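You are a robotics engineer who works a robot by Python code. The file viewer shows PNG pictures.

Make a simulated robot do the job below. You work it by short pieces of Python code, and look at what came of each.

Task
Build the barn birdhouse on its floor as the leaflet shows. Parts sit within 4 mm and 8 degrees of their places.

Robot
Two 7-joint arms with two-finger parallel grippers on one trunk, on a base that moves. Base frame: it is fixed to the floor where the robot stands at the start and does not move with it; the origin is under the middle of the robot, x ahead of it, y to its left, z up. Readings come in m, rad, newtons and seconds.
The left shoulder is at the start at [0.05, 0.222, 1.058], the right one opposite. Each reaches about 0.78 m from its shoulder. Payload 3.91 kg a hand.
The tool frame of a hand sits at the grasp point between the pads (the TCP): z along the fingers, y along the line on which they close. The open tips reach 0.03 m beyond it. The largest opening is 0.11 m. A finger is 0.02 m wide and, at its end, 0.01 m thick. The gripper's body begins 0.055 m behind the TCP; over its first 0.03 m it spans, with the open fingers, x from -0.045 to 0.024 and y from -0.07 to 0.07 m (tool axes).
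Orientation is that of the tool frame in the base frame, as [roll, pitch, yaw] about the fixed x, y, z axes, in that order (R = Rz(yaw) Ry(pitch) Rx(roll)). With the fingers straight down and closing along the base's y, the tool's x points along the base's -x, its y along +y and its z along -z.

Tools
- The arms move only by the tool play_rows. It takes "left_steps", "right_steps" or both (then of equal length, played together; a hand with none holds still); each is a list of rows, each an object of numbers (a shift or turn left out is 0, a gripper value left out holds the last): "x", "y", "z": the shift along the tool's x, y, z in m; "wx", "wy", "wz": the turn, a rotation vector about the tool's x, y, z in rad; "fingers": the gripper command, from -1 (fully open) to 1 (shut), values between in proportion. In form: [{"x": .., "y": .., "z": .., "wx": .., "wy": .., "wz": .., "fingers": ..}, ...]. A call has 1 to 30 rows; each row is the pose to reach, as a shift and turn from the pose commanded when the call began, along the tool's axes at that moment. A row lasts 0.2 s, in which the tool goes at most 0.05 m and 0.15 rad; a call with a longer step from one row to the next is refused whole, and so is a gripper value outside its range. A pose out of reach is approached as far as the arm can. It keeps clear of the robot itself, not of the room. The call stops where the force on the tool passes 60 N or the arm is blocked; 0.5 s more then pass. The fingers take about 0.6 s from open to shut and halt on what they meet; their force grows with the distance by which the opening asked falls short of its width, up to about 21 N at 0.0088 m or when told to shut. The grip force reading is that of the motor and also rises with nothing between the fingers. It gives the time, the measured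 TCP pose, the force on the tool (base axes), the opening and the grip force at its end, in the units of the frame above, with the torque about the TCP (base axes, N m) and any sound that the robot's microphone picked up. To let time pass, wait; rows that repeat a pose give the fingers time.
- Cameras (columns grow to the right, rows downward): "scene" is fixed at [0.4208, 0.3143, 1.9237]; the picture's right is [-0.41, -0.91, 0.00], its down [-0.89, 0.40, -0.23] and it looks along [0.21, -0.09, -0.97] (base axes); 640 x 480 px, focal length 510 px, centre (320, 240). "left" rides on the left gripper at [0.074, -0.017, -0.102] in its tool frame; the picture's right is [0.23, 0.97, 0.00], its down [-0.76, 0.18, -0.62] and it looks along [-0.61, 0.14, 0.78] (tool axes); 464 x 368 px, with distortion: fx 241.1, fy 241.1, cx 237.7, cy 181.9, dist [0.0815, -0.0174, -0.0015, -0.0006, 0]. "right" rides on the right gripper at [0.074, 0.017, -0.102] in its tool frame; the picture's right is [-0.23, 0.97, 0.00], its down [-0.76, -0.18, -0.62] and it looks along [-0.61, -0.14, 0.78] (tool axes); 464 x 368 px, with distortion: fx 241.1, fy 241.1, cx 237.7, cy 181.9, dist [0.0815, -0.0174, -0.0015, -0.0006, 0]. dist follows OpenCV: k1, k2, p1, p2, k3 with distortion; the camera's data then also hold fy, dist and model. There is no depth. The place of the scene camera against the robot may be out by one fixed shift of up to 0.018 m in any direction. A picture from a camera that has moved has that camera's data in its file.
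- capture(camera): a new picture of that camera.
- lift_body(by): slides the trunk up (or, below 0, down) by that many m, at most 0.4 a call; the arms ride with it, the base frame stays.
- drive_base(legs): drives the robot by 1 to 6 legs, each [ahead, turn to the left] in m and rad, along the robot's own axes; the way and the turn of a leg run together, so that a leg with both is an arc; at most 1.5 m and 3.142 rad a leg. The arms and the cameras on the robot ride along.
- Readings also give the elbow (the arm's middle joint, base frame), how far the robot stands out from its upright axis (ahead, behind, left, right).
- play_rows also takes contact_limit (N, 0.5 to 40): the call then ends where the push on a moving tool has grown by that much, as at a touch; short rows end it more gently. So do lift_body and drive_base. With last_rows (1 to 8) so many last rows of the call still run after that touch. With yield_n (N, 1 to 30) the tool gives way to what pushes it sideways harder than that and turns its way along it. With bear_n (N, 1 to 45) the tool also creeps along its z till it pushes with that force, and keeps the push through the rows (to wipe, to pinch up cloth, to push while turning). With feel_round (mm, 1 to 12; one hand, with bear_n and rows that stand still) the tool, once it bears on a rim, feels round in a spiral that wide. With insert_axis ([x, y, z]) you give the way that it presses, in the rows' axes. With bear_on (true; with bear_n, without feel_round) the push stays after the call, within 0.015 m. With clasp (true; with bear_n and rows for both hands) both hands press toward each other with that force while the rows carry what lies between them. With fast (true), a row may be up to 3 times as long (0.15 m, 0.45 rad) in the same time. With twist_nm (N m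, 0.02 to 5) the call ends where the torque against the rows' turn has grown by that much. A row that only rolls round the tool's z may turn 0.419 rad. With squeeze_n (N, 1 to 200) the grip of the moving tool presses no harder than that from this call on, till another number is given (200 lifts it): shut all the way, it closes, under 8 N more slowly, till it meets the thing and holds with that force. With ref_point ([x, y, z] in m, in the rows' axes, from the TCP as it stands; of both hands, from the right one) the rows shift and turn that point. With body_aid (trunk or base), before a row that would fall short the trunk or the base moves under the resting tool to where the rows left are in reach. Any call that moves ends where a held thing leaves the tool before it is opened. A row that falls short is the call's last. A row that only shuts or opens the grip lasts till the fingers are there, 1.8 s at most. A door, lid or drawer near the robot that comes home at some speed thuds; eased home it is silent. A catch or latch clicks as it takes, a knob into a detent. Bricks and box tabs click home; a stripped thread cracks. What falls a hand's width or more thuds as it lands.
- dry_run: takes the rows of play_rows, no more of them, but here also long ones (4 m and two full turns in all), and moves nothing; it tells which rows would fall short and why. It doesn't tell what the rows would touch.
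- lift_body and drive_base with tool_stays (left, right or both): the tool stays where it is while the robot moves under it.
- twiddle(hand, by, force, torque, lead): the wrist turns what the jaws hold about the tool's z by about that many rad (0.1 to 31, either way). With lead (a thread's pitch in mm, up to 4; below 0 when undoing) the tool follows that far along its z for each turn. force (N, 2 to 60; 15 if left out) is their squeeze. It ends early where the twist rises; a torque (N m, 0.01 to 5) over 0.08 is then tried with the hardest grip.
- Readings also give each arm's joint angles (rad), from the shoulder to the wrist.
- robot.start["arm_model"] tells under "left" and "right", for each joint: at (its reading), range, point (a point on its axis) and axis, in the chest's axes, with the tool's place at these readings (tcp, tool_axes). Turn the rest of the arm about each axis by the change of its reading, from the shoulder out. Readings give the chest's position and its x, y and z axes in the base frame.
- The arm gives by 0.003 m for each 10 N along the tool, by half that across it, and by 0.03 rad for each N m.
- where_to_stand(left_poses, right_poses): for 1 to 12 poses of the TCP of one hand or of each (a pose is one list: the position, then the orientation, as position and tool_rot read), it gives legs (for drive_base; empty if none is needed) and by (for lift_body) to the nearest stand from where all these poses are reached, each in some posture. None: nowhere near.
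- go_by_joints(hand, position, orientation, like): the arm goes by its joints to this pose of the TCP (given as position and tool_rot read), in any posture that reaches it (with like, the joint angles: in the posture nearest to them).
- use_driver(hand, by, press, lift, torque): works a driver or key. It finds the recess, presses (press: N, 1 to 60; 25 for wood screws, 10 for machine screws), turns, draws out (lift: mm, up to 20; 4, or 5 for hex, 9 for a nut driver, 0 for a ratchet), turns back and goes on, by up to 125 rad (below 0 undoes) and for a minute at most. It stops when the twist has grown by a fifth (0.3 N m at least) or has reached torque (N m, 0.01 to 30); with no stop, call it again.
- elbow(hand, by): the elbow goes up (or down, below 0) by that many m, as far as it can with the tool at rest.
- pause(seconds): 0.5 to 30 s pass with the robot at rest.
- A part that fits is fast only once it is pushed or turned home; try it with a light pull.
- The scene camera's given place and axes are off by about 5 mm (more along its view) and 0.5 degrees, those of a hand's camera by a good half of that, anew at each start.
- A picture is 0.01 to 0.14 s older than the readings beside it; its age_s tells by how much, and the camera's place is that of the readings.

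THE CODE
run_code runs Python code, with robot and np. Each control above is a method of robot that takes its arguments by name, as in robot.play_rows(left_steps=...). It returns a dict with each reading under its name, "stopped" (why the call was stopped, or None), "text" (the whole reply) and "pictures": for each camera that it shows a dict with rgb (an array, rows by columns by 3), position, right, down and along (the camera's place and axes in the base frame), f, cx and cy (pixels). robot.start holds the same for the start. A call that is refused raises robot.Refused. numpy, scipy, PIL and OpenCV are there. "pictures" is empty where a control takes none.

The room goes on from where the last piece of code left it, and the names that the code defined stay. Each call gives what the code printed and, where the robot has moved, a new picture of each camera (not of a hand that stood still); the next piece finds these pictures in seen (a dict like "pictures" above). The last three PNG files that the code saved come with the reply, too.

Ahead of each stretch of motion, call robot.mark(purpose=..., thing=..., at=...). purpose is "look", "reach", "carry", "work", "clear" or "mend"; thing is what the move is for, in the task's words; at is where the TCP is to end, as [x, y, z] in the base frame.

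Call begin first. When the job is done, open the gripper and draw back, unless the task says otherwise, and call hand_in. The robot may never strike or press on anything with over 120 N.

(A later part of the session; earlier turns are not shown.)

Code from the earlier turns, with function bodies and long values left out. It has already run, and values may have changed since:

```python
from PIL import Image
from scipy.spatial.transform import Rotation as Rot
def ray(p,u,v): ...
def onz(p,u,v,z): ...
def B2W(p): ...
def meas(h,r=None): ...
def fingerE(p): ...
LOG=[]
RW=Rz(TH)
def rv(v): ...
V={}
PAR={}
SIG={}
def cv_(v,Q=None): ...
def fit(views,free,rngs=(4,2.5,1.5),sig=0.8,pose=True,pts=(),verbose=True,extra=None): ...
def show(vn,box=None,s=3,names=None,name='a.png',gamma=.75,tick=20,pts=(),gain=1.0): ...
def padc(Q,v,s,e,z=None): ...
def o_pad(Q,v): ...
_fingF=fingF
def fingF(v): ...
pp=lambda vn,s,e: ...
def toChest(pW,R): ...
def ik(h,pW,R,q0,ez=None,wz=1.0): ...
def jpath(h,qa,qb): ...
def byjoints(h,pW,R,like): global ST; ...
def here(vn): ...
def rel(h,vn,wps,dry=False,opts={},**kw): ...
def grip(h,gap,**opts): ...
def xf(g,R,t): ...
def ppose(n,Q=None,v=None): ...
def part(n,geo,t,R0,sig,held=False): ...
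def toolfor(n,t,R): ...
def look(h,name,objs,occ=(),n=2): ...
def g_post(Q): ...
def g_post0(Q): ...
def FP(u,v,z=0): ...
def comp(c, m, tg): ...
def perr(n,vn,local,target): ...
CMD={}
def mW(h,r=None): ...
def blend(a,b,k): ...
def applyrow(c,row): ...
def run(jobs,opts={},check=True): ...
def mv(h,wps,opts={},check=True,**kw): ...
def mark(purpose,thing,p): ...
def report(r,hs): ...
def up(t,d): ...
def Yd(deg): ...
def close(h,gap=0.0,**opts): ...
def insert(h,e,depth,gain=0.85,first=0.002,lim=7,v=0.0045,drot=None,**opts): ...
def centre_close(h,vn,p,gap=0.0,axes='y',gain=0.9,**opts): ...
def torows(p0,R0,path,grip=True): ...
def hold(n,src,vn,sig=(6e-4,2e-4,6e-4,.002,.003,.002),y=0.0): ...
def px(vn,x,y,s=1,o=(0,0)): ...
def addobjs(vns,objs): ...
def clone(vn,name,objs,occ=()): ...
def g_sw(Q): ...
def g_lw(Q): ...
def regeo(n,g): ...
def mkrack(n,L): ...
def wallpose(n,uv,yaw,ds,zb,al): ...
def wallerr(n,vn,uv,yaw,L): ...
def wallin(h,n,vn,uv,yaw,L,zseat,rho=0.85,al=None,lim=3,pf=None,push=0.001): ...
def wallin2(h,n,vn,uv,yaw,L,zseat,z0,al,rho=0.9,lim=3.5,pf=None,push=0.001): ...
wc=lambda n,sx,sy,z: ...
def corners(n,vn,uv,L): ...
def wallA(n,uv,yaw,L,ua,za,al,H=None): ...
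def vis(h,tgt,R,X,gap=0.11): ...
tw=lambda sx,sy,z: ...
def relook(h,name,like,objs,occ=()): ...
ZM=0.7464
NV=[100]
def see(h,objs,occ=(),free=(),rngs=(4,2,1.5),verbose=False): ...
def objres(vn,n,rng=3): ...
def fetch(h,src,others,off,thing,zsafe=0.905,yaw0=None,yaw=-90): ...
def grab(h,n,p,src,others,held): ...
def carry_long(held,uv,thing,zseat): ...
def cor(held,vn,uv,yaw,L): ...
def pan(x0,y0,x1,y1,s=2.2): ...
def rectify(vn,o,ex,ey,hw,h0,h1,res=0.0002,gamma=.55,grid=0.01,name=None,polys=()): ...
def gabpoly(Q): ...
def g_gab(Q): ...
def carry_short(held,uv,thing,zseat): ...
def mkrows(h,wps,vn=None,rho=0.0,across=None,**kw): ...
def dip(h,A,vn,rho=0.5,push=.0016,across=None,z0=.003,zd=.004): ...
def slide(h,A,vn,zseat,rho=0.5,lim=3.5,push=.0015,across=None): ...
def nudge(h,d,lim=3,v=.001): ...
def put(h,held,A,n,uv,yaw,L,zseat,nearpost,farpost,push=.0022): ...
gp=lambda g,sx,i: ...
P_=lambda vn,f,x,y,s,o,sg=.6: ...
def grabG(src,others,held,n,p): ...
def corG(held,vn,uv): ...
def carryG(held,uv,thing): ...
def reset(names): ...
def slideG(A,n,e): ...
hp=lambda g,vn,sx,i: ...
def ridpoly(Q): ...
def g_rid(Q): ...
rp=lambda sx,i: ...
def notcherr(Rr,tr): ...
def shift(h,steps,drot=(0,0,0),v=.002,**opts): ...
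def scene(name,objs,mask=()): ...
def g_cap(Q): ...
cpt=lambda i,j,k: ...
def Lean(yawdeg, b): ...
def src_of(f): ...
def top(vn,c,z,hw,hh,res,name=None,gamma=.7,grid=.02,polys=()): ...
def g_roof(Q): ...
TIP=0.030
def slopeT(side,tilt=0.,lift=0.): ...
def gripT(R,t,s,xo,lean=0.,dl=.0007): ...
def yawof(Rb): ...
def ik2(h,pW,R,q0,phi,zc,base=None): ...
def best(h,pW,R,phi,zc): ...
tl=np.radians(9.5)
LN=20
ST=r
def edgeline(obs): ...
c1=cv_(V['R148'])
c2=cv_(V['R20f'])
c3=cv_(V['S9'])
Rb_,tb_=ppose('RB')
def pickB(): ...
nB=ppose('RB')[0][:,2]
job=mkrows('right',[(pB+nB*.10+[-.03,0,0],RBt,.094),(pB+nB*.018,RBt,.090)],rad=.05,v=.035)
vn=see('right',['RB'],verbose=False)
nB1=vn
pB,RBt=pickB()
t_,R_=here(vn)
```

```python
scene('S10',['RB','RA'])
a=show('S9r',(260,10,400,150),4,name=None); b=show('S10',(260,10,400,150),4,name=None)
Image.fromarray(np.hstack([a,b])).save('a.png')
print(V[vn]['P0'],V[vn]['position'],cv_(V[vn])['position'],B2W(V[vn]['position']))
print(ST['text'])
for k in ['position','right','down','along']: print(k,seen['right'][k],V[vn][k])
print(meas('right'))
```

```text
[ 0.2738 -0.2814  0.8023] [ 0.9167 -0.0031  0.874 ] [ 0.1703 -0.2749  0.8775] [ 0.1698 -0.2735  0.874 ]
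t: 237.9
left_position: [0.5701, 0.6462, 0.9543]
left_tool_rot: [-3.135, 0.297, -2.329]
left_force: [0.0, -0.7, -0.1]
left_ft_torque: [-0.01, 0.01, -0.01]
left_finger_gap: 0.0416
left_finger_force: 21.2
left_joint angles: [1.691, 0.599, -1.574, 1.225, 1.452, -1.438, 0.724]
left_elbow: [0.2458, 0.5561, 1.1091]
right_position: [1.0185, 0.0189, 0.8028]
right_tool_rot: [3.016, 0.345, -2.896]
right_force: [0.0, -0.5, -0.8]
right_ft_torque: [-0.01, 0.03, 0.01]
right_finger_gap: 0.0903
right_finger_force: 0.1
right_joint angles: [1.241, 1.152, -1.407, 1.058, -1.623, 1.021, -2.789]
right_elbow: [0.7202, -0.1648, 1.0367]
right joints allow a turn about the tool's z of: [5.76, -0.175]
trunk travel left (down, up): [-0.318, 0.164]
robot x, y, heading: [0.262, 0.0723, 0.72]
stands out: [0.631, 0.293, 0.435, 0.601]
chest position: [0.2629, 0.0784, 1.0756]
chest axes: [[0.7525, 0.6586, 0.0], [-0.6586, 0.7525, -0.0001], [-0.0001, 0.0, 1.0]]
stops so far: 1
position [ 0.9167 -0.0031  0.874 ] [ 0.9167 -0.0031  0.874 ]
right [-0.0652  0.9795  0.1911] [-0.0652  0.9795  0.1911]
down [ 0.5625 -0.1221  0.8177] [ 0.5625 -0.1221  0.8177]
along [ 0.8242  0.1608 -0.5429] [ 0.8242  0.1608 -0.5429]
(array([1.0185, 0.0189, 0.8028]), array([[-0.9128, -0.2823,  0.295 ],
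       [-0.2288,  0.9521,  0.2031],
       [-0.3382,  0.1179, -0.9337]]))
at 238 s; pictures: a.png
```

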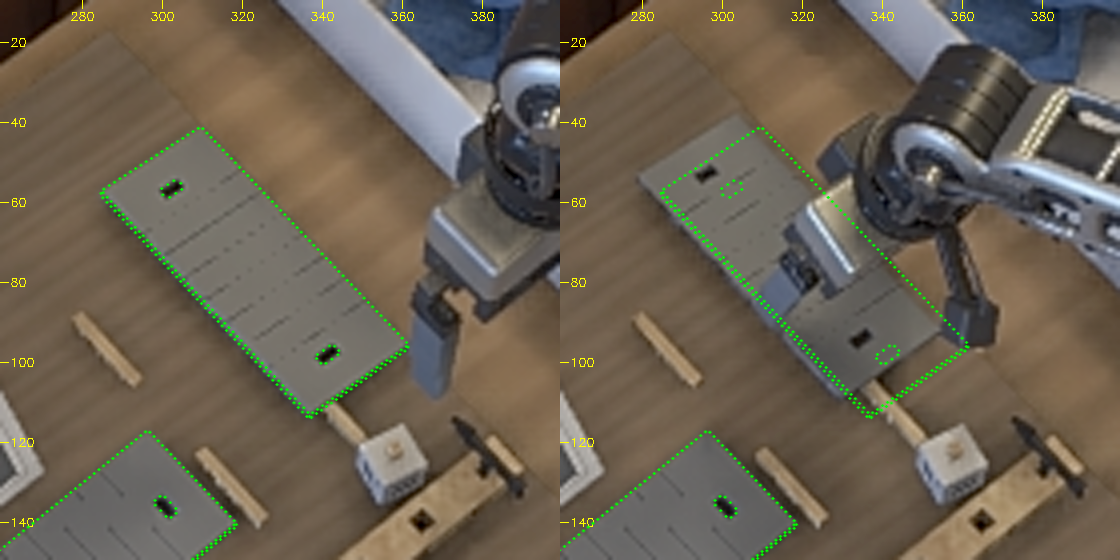

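```python
print([l for l in LOG[-1]['text'].split('\n') if not l.startswith(('left_','right_'))])
part('RB',g_roof,[.3145,-.2645,.7530],rv([.133,0,0]),[.004,.004,.002,.03,.004,.03])
def rpt(n,x,y,z): return lambda Q:(lambda R,t:t+R@np.array([x,y,z]))(*ppose(n,Q))
o=(60,0); s=3.2
pts=[P_(vn,rpt('RB',-.079,-.0074,.005),510,156,s,o),P_(vn,rpt('RB',-.079,.0074,.005),608,132,s,o),P_(vn,rpt('RB',-.071,-.0074,.005),524,207,s,o),P_(vn,rpt('RB',-.071,.0074,.005),616,183,s,o),
     P_(vn,rpt('RB',-.1,-.0454,.005),197,64,s,o),P_(vn,rpt('RB',.075,0,.005),663,619,s,o)]
reset(['v_'+vn]); fit([vn],['RB'],rngs=(0,),pts=pts,verbose=0)
V['S10']['objs']=['RB']; V['S10']['mask']=[[(308,72),(322,50),(345,25),(400,25),(400,100),(350,100),(335,85),(312,92),(305,85)]]
fit([vn,'S10'],['RB'],rngs=(3,2,1.5),verbose=1)
pB,RBt=pickB(); t_,R_=here(vn); print('to go',((pB-t_)*1000).round(1),'tool',(R_.T@(pB-t_)*1000).round(1),'rot',(Rot.from_matrix((RW.T@RBt)@R_.T).as_rotvec()*1000).round(1))
Rb_,tb_=ppose('RB'); print('B corners',[(tb_+Rb_@np.array([x,y,0])).round(4) for x in(-.1,.1) for y in(.0367,-.0454)])
show(vn,(60,0,420,260),3.2,name='a.png'); show('S10',(260,10,400,150),6,name='b.png');
```

```text
['t: 237.9', "right joints allow a turn about the tool's z of: [5.76, -0.175]", 'trunk travel left (down, up): [-0.318, 0.164]', 'robot x, y, heading: [0.262, 0.0723, 0.72]', 'stands out: [0.631, 0.293, 0.435, 0.601]', 'chest position: [0.2629, 0.0784, 1.0756]', 'chest axes: [[0.7525, 0.6586, 0.0], [-0.6586, 0.7525, -0.0001], [-0.0001, 0.0, 1.0]]', 'stops so far: 1']
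{'R149': (298, 0.11), 'S10': (31, 0.3)}
  RB [ 314.8 -265.1  752.     2.5    0.1   -1.6] +- [0.4 0.5 0.6 4.  1.6 1.3]
to go [ 20.    6.8 -17.7] tool [-12.6   4.6  24. ] rot [ 3.3 -3.3 -5.9]
B corners [array([ 0.2149, -0.2285,  0.757 ]), array([ 0.2147, -0.3099,  0.7459]), array([ 0.4149, -0.2289,  0.757 ]), array([ 0.4147, -0.3102,  0.7459])]
at 238 s; pictures: a.png, b.png
```

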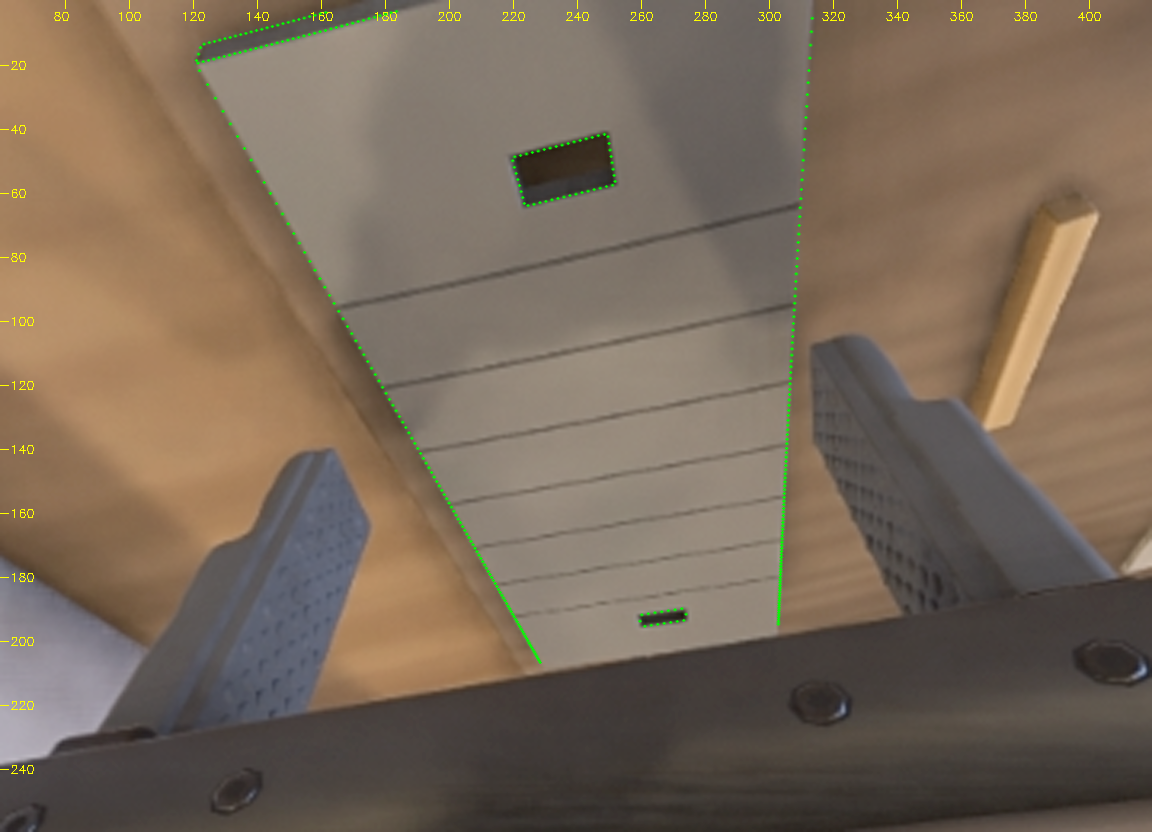

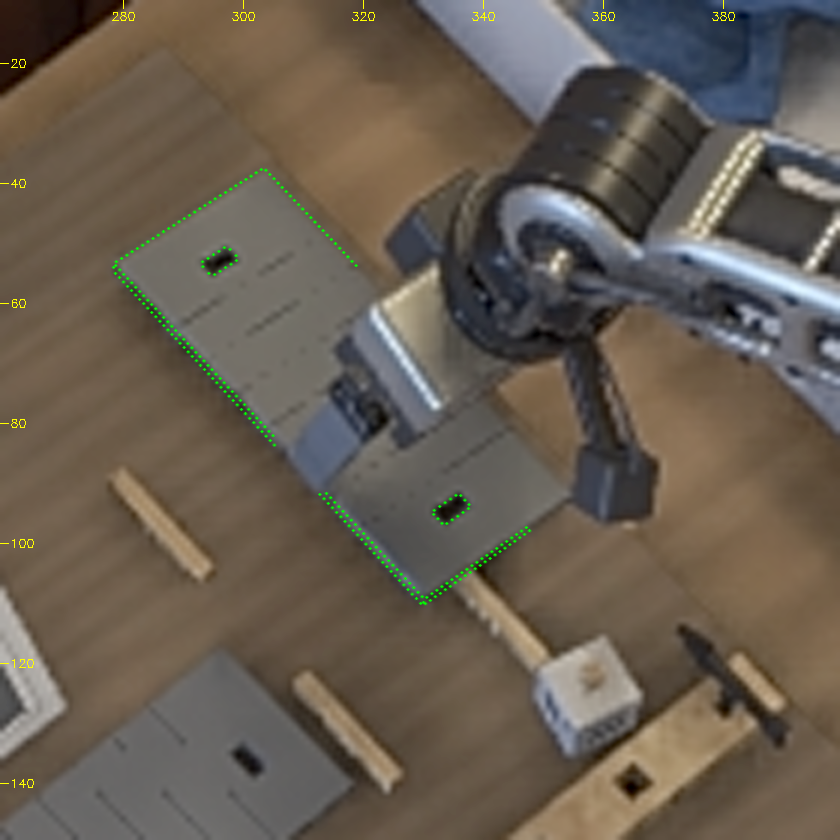

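```python
mark('reach','roof panel',pB)
nB=ppose('RB')[0][:,2]; c,Rc=CMD['right']; t_,R_=here(vn); d=pB-t_
Rn=RW@((RW.T@RBt)@R_.T@Rc)
mv('right',[(c+d+nB*.013,Rn),(c+d+nB*.003,Rn)],v=[.012,.005],rad=.003,ease=False)
vn=see('right',['RB'],verbose=False); nB2=vn
fit([nB1,vn,'S10'],['RB'],rngs=(2,1.5),verbose=1)
pB,RBt=pickB(); t_,R_=here(vn); print('to go',((pB-t_)*1000).round(1),'panel',(ppose('RB')[0].T@(pB-t_)*1000).round(1),'rot',(Rot.from_matrix((RW.T@RBt)@R_.T).as_rotvec()*1000).round(1))
tipc=[t_+R_@np.array([x,y,TIP]) for x in(.01,) for y in(-.055,-.045,.045,.055)]; print((np.array(tipc)*1000).round(1))
show(vn,(60,0,420,260),3.2,name='a.png',pts=tipc);
```

```text
right t 239.0 W [ 293.8 -274.4  786.4] yaw -2.6 F [-0.4  0.8  0.1] gap 0.0903 0.0 q [ 1.23  1.04 -1.4   0.88 -1.6   1.   -2.86]
   err [-0.9  1.  -0. ] [-0.9 -0.4  4.6] rows 4
{'R149': (298, 0.12), 'R150': (162, 0.12), 'S10': (32, 0.51)}
  RB [ 314.3 -264.6  754.3    1.     0.5   -1.3] +- [0.4 0.4 0.5 3.9 1.4 1. ]
to go [-2.1  2.1  1.9] panel [-2.1  2.3  1.6] rot [ 0.  -3.4  1.1]
[[ 294.7 -325.7  745.8]
 [ 294.8 -315.8  747. ]
 [ 295.  -226.4  757.8]
 [ 295.  -216.5  759. ]]
at 239 s; pictures: scene, right, a.png
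```

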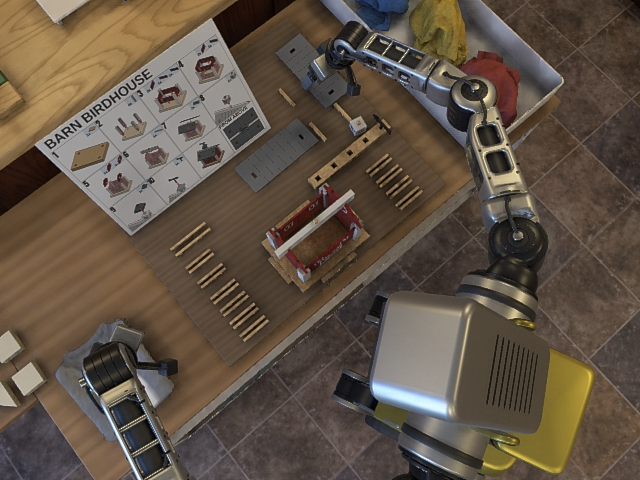

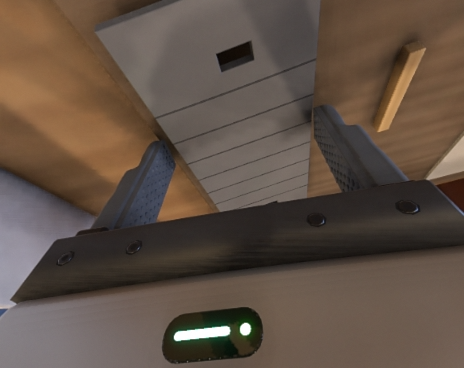

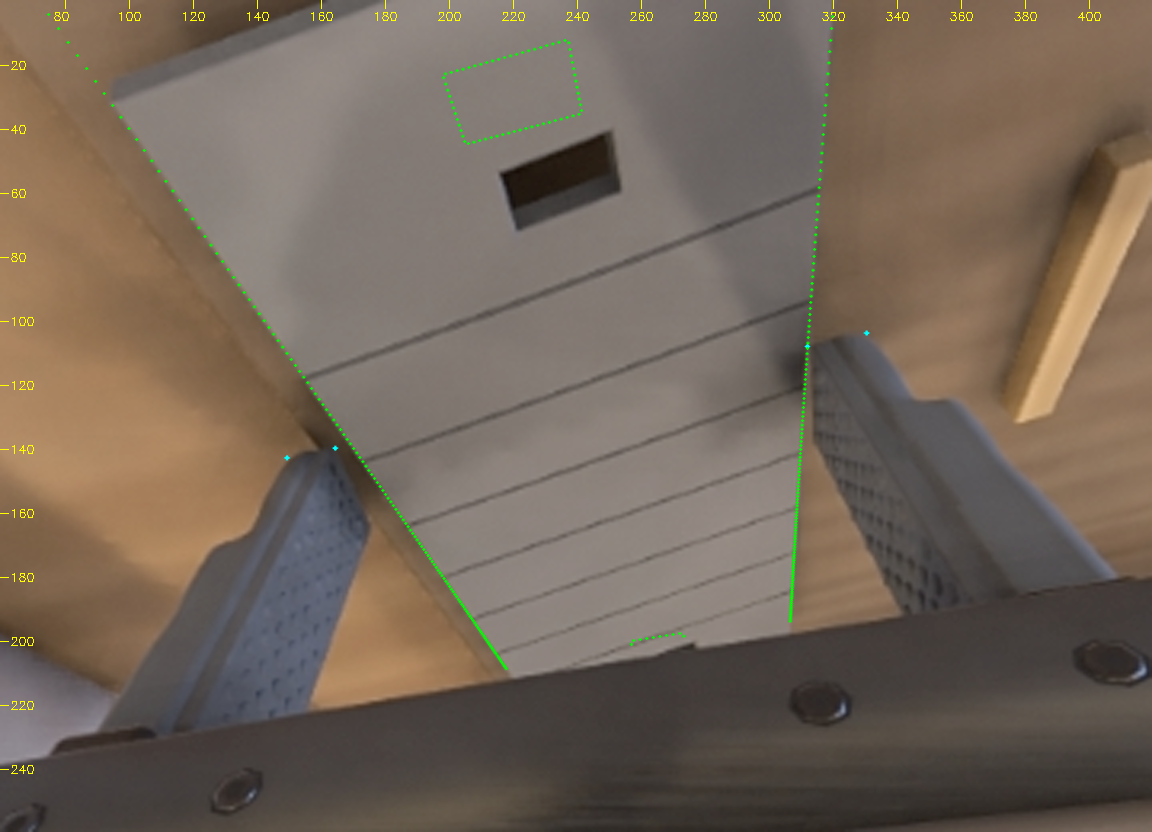

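```python
part('RB',g_roof,[.325,-.2645,.7545],rv([.2,0,0]),[.006,.004,.004,.1,.05,.03])
o=(60,0); s=3.2
pts=[P_(vn,rpt('RB',-.079,-.0074,.005),499,173,s,o),P_(vn,rpt('RB',-.079,.0074,.005),611,130,s,o),P_(vn,rpt('RB',-.071,-.0074,.005),516,231,s,o),P_(vn,rpt('RB',-.071,.0074,.005),621,191,s,o),
     P_(vn,rpt('RB',-.1,-.0454,.005),109,101,s,o),P_(vn,rpt('RB',-.1,-.0454,.0),113,80,s,o),P_(vn,rpt('RB',.071,.0074,.005),694,644,s,o)]
reset(['v_'+vn]); fit([vn],['RB'],rngs=(0,),pts=pts,verbose=0)
scene('S11',['RB'],[[(305,72),(318,50),(340,25),(400,25),(400,100),(345,100),(332,85),(309,92),(302,85)]])
fit([vn],['RB'],rngs=(3,2,1.5),verbose=1,pts=pts)
Rb_,tb_=ppose('RB'); print('tilt',np.degrees(Rot.from_matrix(Rb_).as_rotvec()),'B corners',[(tb_+Rb_@np.array([x,y,0])).round(4) for x in(-.1,.1) for y in(.0367,-.0454)])
show(vn,(60,0,420,260),3.2,name='a.png'); show('S11',(260,10,400,150),6,name='b.png')
print(robot.capture(camera='scene')['text'])
```

```text
{'R150': (249, 0.13)}
  RB [ 327.3 -262.1  755.6 -263.9    0.2   -1.2] +- [0.7 0.7 0.7 3.8 2.4 1.3]
  v_R150 [-0.  -0.1 -0.   0.   0.  -0. ] +- [0.7 0.7 0.7 1.  1.  1. ]
tilt [-3.6595  0.0034 -0.0704] B corners [array([ 0.2274, -0.2254,  0.7533]), array([ 0.2273, -0.3073,  0.7585]), array([ 0.4274, -0.2256,  0.7533]), array([ 0.4273, -0.3075,  0.7585])]
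taken
at 239 s; pictures: a.png, b.png
```

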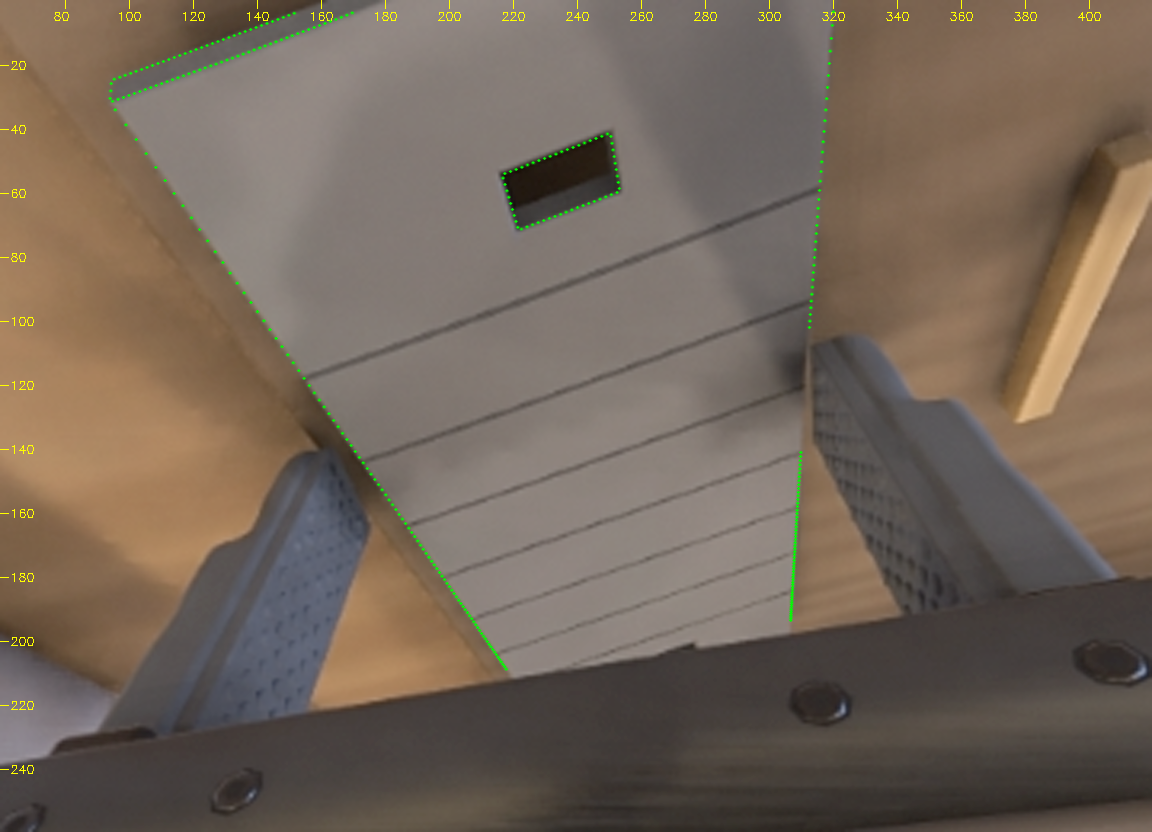

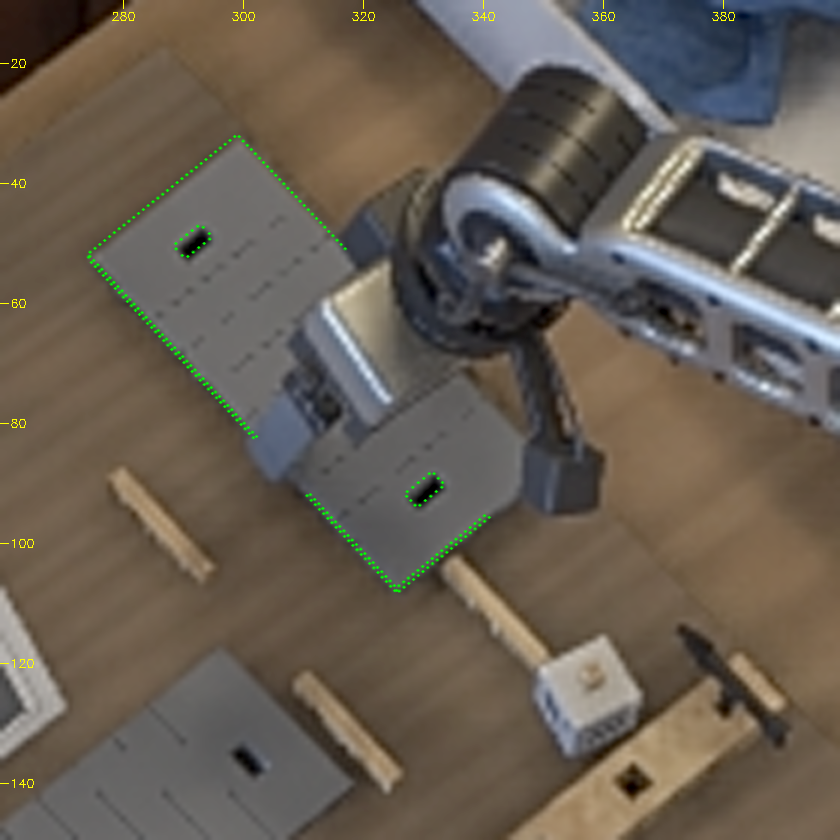

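```python
c,Rc=CMD['right']; tgt=c+[.006,.004,.009]
mark('mend','roof panel',tgt)
mv('right',[],pre=[(c+[0,.0005,.004],None,.092),(c+[.002,.002,.008],None,.097),(tgt,None,.098),(tgt,None,.098)])
part('RB',g_roof,[.3273,-.2625,.7525],rv([.145,0,0]),[.006,.004,.003,.06,.01,.03])
look('right','R151',['RB']); NV[0]=151; vn='R151'; show(vn,(60,0,420,260),3.2,name='a.png');
```

```text
right t 240.0 W [ 301.7 -270.1  794.6] yaw -2.6 F [-0.3  0.2  0. ] gap 0.0973 0.0 q [ 1.25  1.02 -1.39  0.84 -1.61  1.03 -2.87]
   err [ 1.   1.4 -0.8] [-0.9 -0.4  4.6] rows 4
at 240 s; pictures: scene, right, a.png
```

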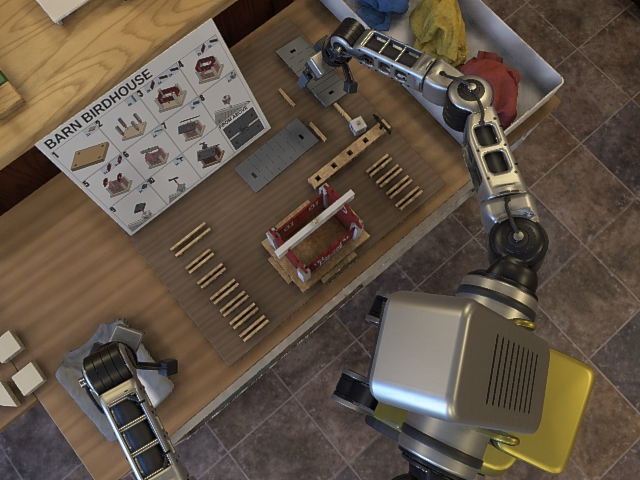

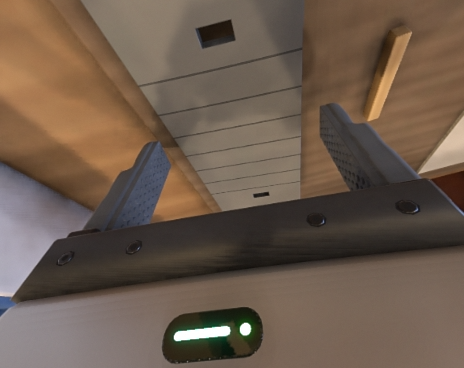

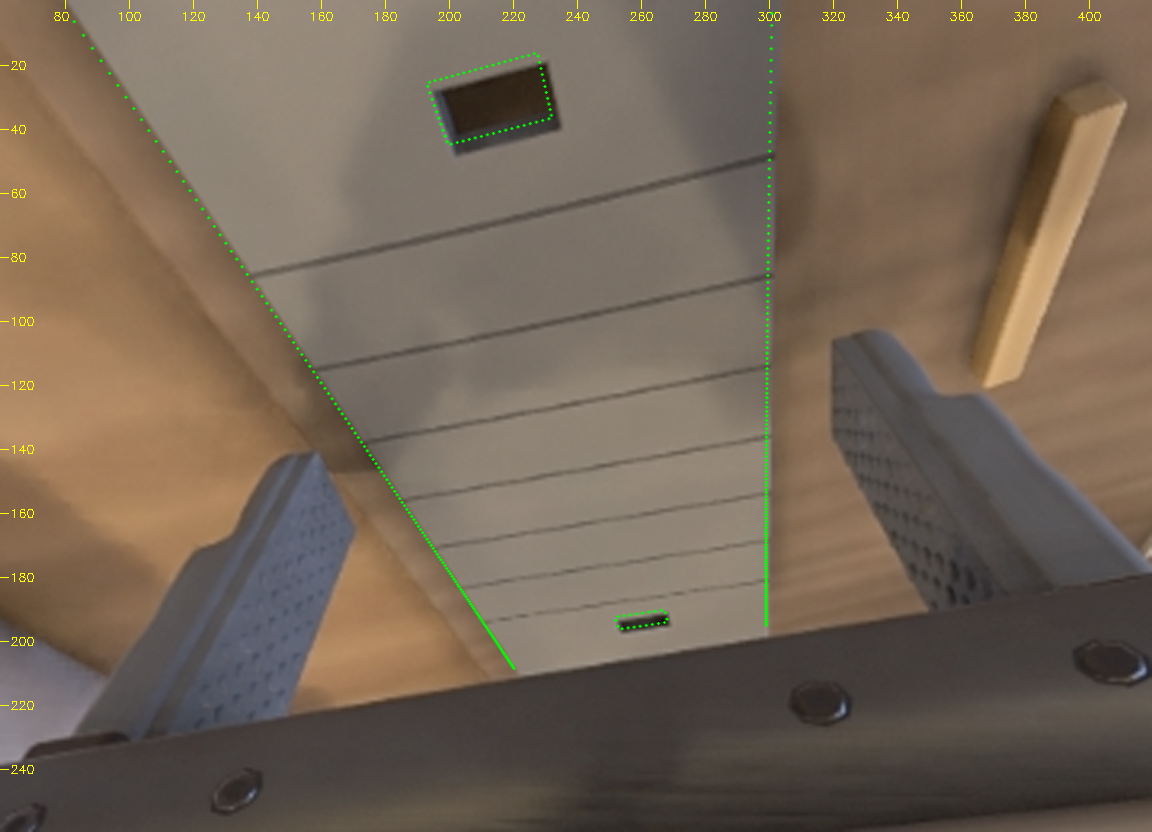

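```python
scene('S12',['RB'],[[(303,72),(315,50),(335,22),(400,22),(400,100),(342,100),(330,83),(307,90),(300,83)]])
fit([vn],['RB'],rngs=(5,3,2,1.5),verbose=0); fit([vn,'S12'],['RB'],rngs=(2,1.5),verbose=1)
Rb_,tb_=ppose('RB'); print('tilt',np.degrees(Rot.from_matrix(Rb_).as_rotvec()),'B corners',[(tb_+Rb_@np.array([x,y,0])).round(4) for x in(-.1,.1) for y in(.0367,-.0454)])
pB,RBt=pickB(); t_,R_=here(vn); print('to go',((pB-t_)*1000).round(1),'panel',(ppose('RB')[0].T@(pB-t_)*1000).round(1),'rot',(Rot.from_matrix((RW.T@RBt)@R_.T).as_rotvec()*1000).round(1))
def tips(vn,ys): 
    t_,R_=here(vn); return np.array([t_+R_@np.array([.01,y,TIP]) for y in ys])
print((tips(vn,[-.0587,-.0487,.0487,.0587])*1000).round(1))
print('final closed',[((pB+RW.T@RBt@np.array([.01,y,TIP]))*1000).round(1) for y in(-.051,-.041,.041,.051)])
show(vn,(60,0,420,260),3.2,name='a.png');
```

```text
{'R151': (242, 0.12), 'S12': (31, 0.28)}
  RB [ 326.3 -261.8  752.8   17.6    3.6   -2.4] +- [0.4 0.4 0.6 6.3 2.1 1.4]
tilt [ 9.3165  0.1977 -0.1506] B corners [array([ 0.2264, -0.2253,  0.7591]), array([ 0.2262, -0.3063,  0.7458]), array([ 0.4264, -0.2258,  0.7583]), array([ 0.4262, -0.3068,  0.745 ])]
to go [ 4.3 -1.  -9. ] panel [ 4.3 -2.4 -8.7] rot [27.8 -0.9 -0.4]
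[[ 300.5 -324.3  754.5]
 [ 300.5 -314.3  755.7]
 [ 300.8 -217.6  767.5]
 [ 300.8 -207.7  768.7]]
final closed [array([ 304.8, -316.6,  745.2]), array([ 304.8, -306.7,  746.7]), array([ 305. , -225.6,  758.8]), array([ 305.1, -215.7,  760.3])]
at 240 s; pictures: a.png
```

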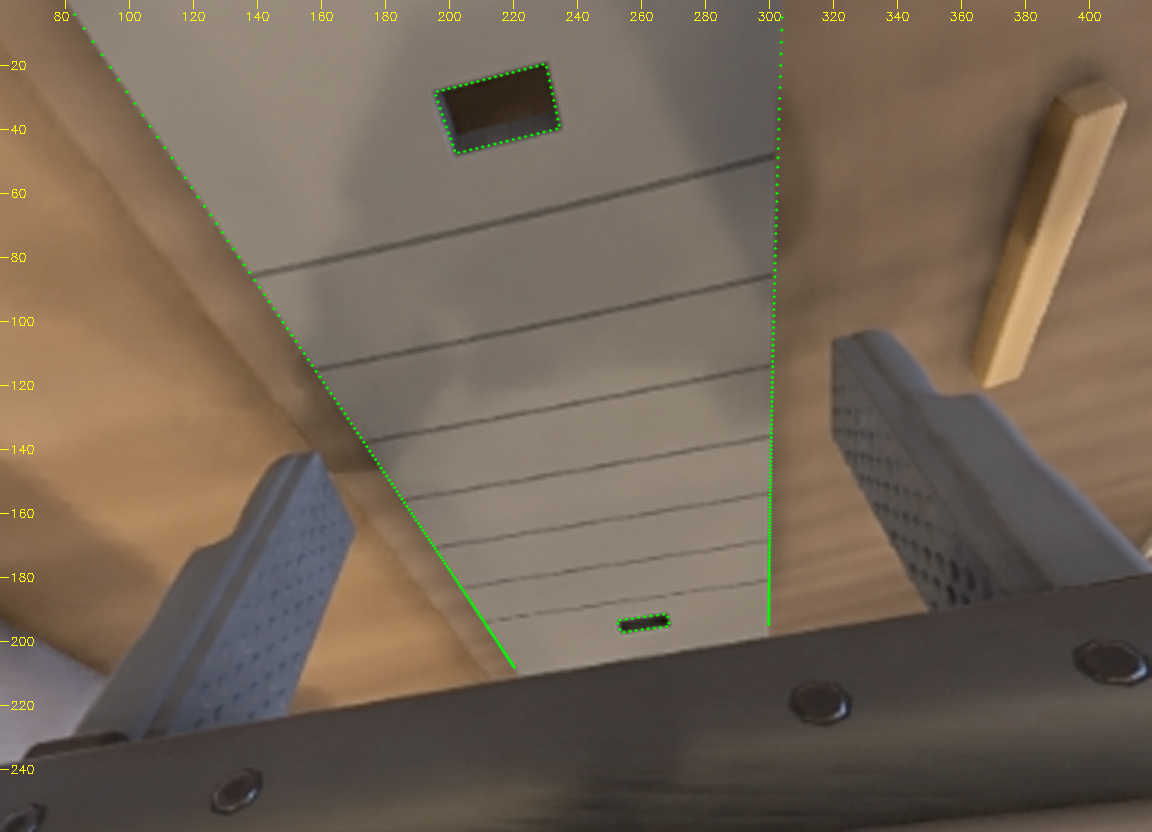

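```python
mark('reach','roof panel',pB)
c,Rc=CMD['right']; t_,R_=here(vn); d=pB-t_; Rn=RW@((RW.T@RBt)@R_.T@Rc); nB=ppose('RB')[0][:,2]
mv('right',[],pre=[(c+d+nB*.0055,Rn,.095),(c+d+nB*.003,Rn,.092),(c+d+nB*.0012,Rn,.090),(c+d,Rn,.090)],opts=dict(contact_limit=2.5))
vn=see('right',['RB'],verbose=False); nB3=vn
fit(['R151',vn,'S12'],['RB'],rngs=(2,1.5),verbose=1)
def inpanel(n,vn,ys):
    R,t=ppose(n,PAR,V[vn]); return ((tips(vn,ys)-t)@R*1000).round(1)
print(inpanel('RB',vn,[-.055,-.045,.045,.055]))
show(vn,(60,0,420,260),3.2,name='a.png');
```

```text
right t 241.2 W [ 304.9 -272.2  787. ] yaw -3.2 F [-0.5 -0.1  1.5] gap 0.0899 0.0 q [ 1.23  0.99 -1.37  0.78 -1.57  1.01 -2.93]
   err [-0.   0.2  0.6] [-4.4 -3.8  2.7] rows 4
{'R151': (241, 0.13), 'R152': (237, 0.14), 'S12': (31, 0.35)}
  RB [ 326.4 -262.   752.9   14.4    2.8   -2.6] +- [0.4 0.4 0.5 4.7 1.5 1.1]
[[-20.7 -60.5   3.9]
 [-20.7 -50.5   3.8]
 [-20.7  39.5   2.6]
 [-20.7  49.5   2.5]]
at 241 s; pictures: scene, right, a.png
```

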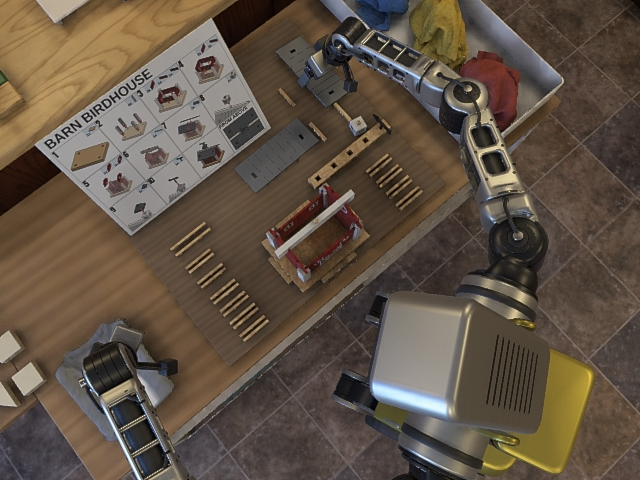

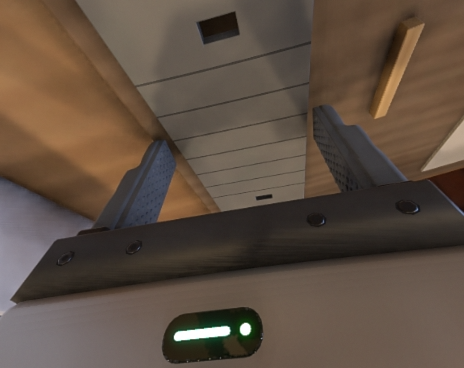

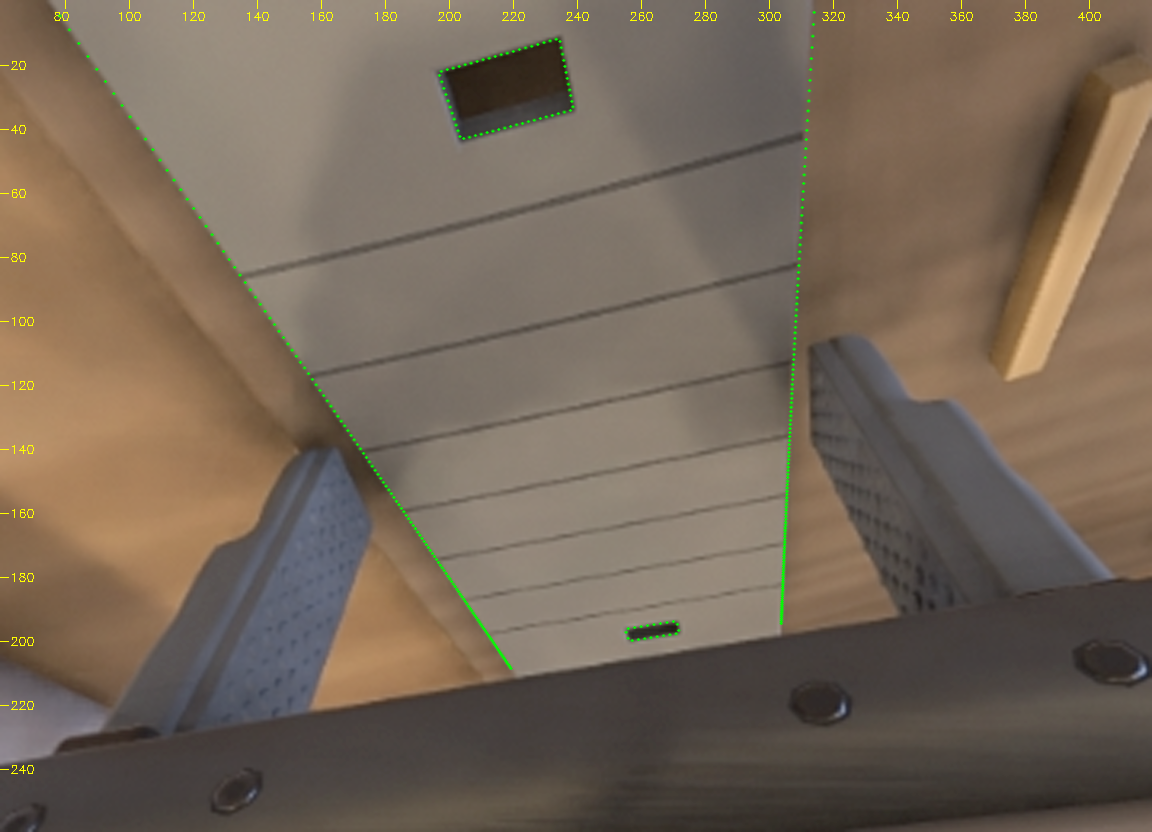

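```python
r=robot.pause(seconds=0.5); ST=r; report(r,['right']); print(r['right_ft_torque'])
print([ (x['t'],(np.array(x['right_force'])@RW).round(1)) for x in LOG[-6:]])
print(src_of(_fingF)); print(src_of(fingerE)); print({k:PAR[k]*1000 for k in PAR if 'pad' in k})
```

```text
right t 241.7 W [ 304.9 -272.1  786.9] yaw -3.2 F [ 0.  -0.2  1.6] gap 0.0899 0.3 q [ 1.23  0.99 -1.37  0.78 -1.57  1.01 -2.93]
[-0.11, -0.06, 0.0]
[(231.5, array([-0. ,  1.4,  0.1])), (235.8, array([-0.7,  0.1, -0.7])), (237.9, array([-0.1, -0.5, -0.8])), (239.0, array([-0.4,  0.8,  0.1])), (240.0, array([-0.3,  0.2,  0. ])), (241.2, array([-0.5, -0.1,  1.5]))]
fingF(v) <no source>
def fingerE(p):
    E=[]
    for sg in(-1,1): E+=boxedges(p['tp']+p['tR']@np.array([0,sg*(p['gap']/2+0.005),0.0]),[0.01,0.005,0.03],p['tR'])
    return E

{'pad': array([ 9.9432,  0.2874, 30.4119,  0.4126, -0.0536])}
at 242 s; pictures: scene
```

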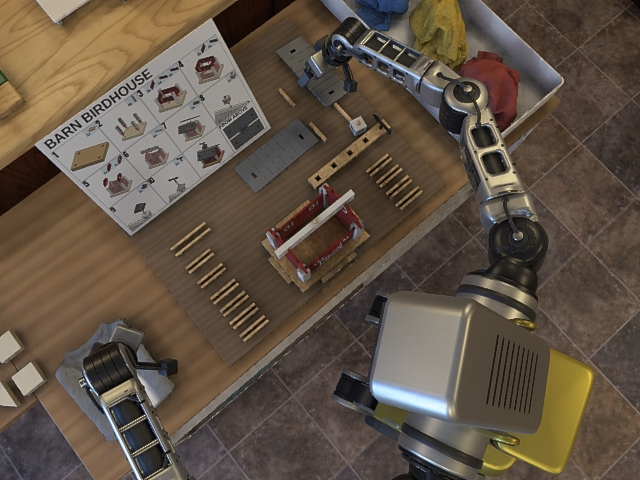

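```python
c,Rc=CMD['right']; Rb_=ppose('RB')[0]; a=c+Rb_@np.array([0,.001,-.0007])
mv('right',[],pre=[(a,None,.084),(a,None,0.0),(a,None,0.0)],check=False)
vn=see('right',['RB'],free=['RB'],rngs=(3,2,1.5),verbose=True); nB4=vn
print(inpanel('RB',vn,[-.051,-.041,.041,.051]),ST['right_ft_torque'])
show(vn,(120,60,380,220),4.5,name='a.png');
```

```text
right t 242.6 W [ 304.6 -272.9  787. ] yaw -3.3 F [ 0.2 -1.7  5.1] gap 0.081 20.7 q [ 1.23  0.99 -1.37  0.78 -1.57  1.01 -2.93]
   err [-0.4 -1.5  1.1] [-4.2 -1.8  0.7] rows 3
{'R153': (204, 0.12)}
  RB [ 326.7 -263.   753.6    6.2    0.7    1.3] +- [0.7 0.7 0.7 5.8 1.9 1.4]
  v_R153 [ 0.   0.  -0.1 -0.  -0.  -0. ] +- [0.7 0.7 0.7 1.  1.  1. ]
[[-21.8 -55.4   3.2]
 [-21.8 -45.4   3.1]
 [-21.2  36.6   2.7]
 [-21.2  46.6   2.6]] [-0.16, -0.05, 0.04]
at 243 s; pictures: scene, right, a.png
```

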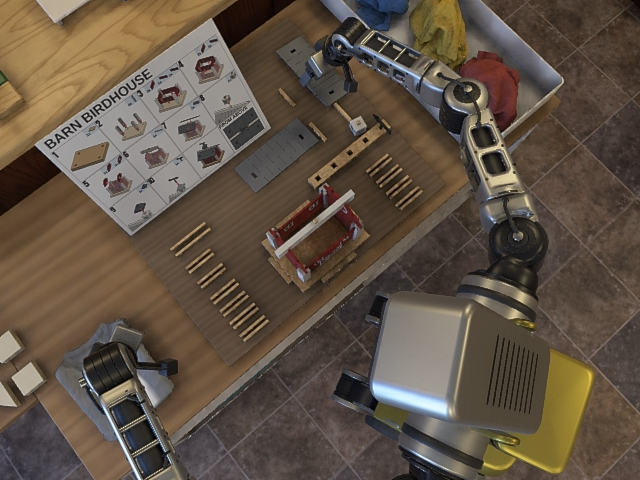

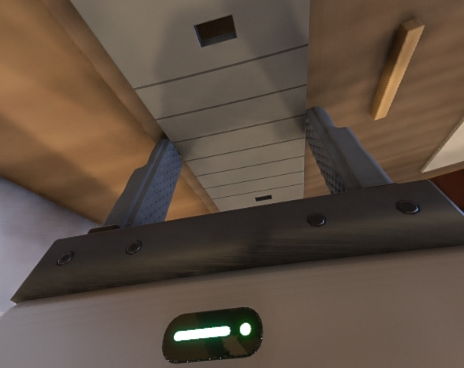

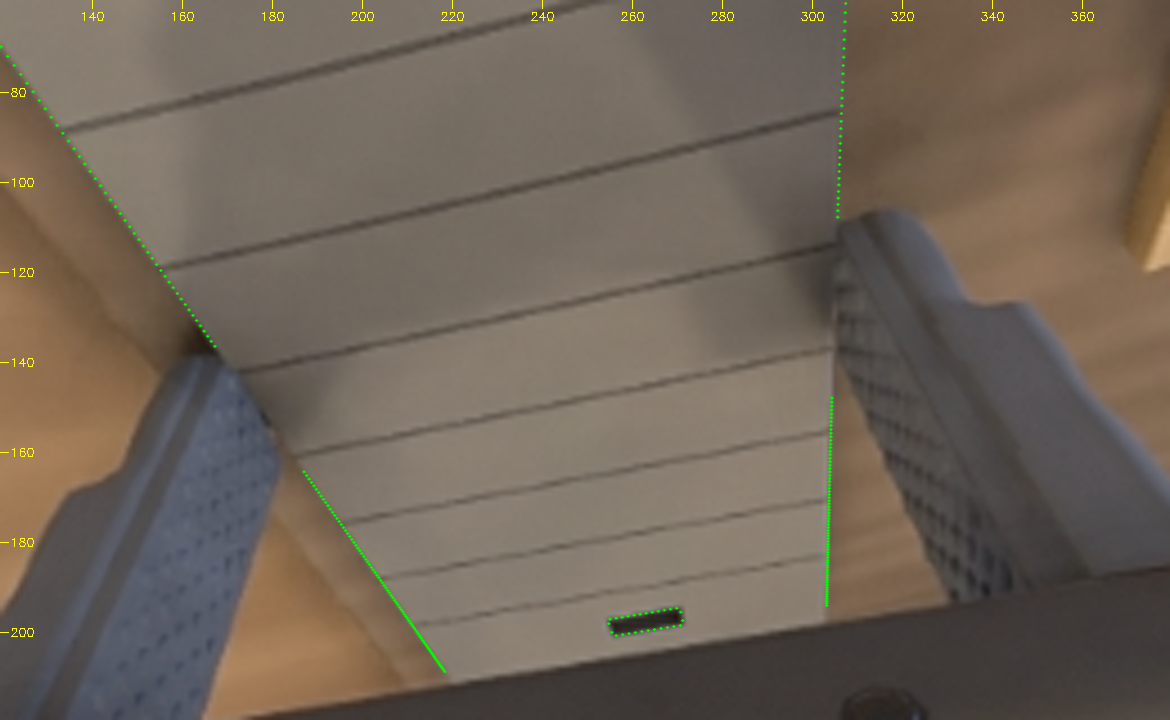

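```python
hold('HB','RB',vn,sig=(1e-3,4e-4,1e-3,.01,.03,.004)); hb0=PAR['HB'].copy(); print(hb0*1000)
pF,RF=toolfor('HB',*slopeT(-1,tl)[::-1]); mark('carry','roof panel',pF)
c,Rc=CMD['right']
mv('right',[],pre=[(up(c,.003),None,None),(up(c,.008),None,None),(up(c,.016),None,None),(c+[-.002,0,.026],None,None),(c+[-.004,0,.034],None,None)])
vn=see('right',['HB'],free=['HB'],rngs=(6,3,2,1.5),verbose=True); print(ST['right_ft_torque'])
show(vn,(60,0,420,260),3.2,name='a.png');
```

```text
[-9.1905  0.     40.0348  0.      0.      0.    ]
right t 244.1 W [ 300.8 -271.4  820.7] yaw -3.5 F [-0.1 -1.   0. ] gap 0.081 20.7 q [ 1.31  1.04 -1.41  0.86 -1.56  1.06 -2.88]
   err [-0.1 -0.   0.8] [3.5 0.7 0.4] rows 5
{'R154': (125, 0.41)}
  HB [ -8.8   3.2  39.1 -36.    3.9 -10.6] +- [0.2 0.2 0.5 6.7 3.9 2.8]
  v_R154 [-0. -0.  0.  0.  0. -0.] +- [0.7 0.7 0.7 1.  1.  1. ]
[0.03, 0.03, -0.01]
at 244 s; pictures: scene, right, a.png
```

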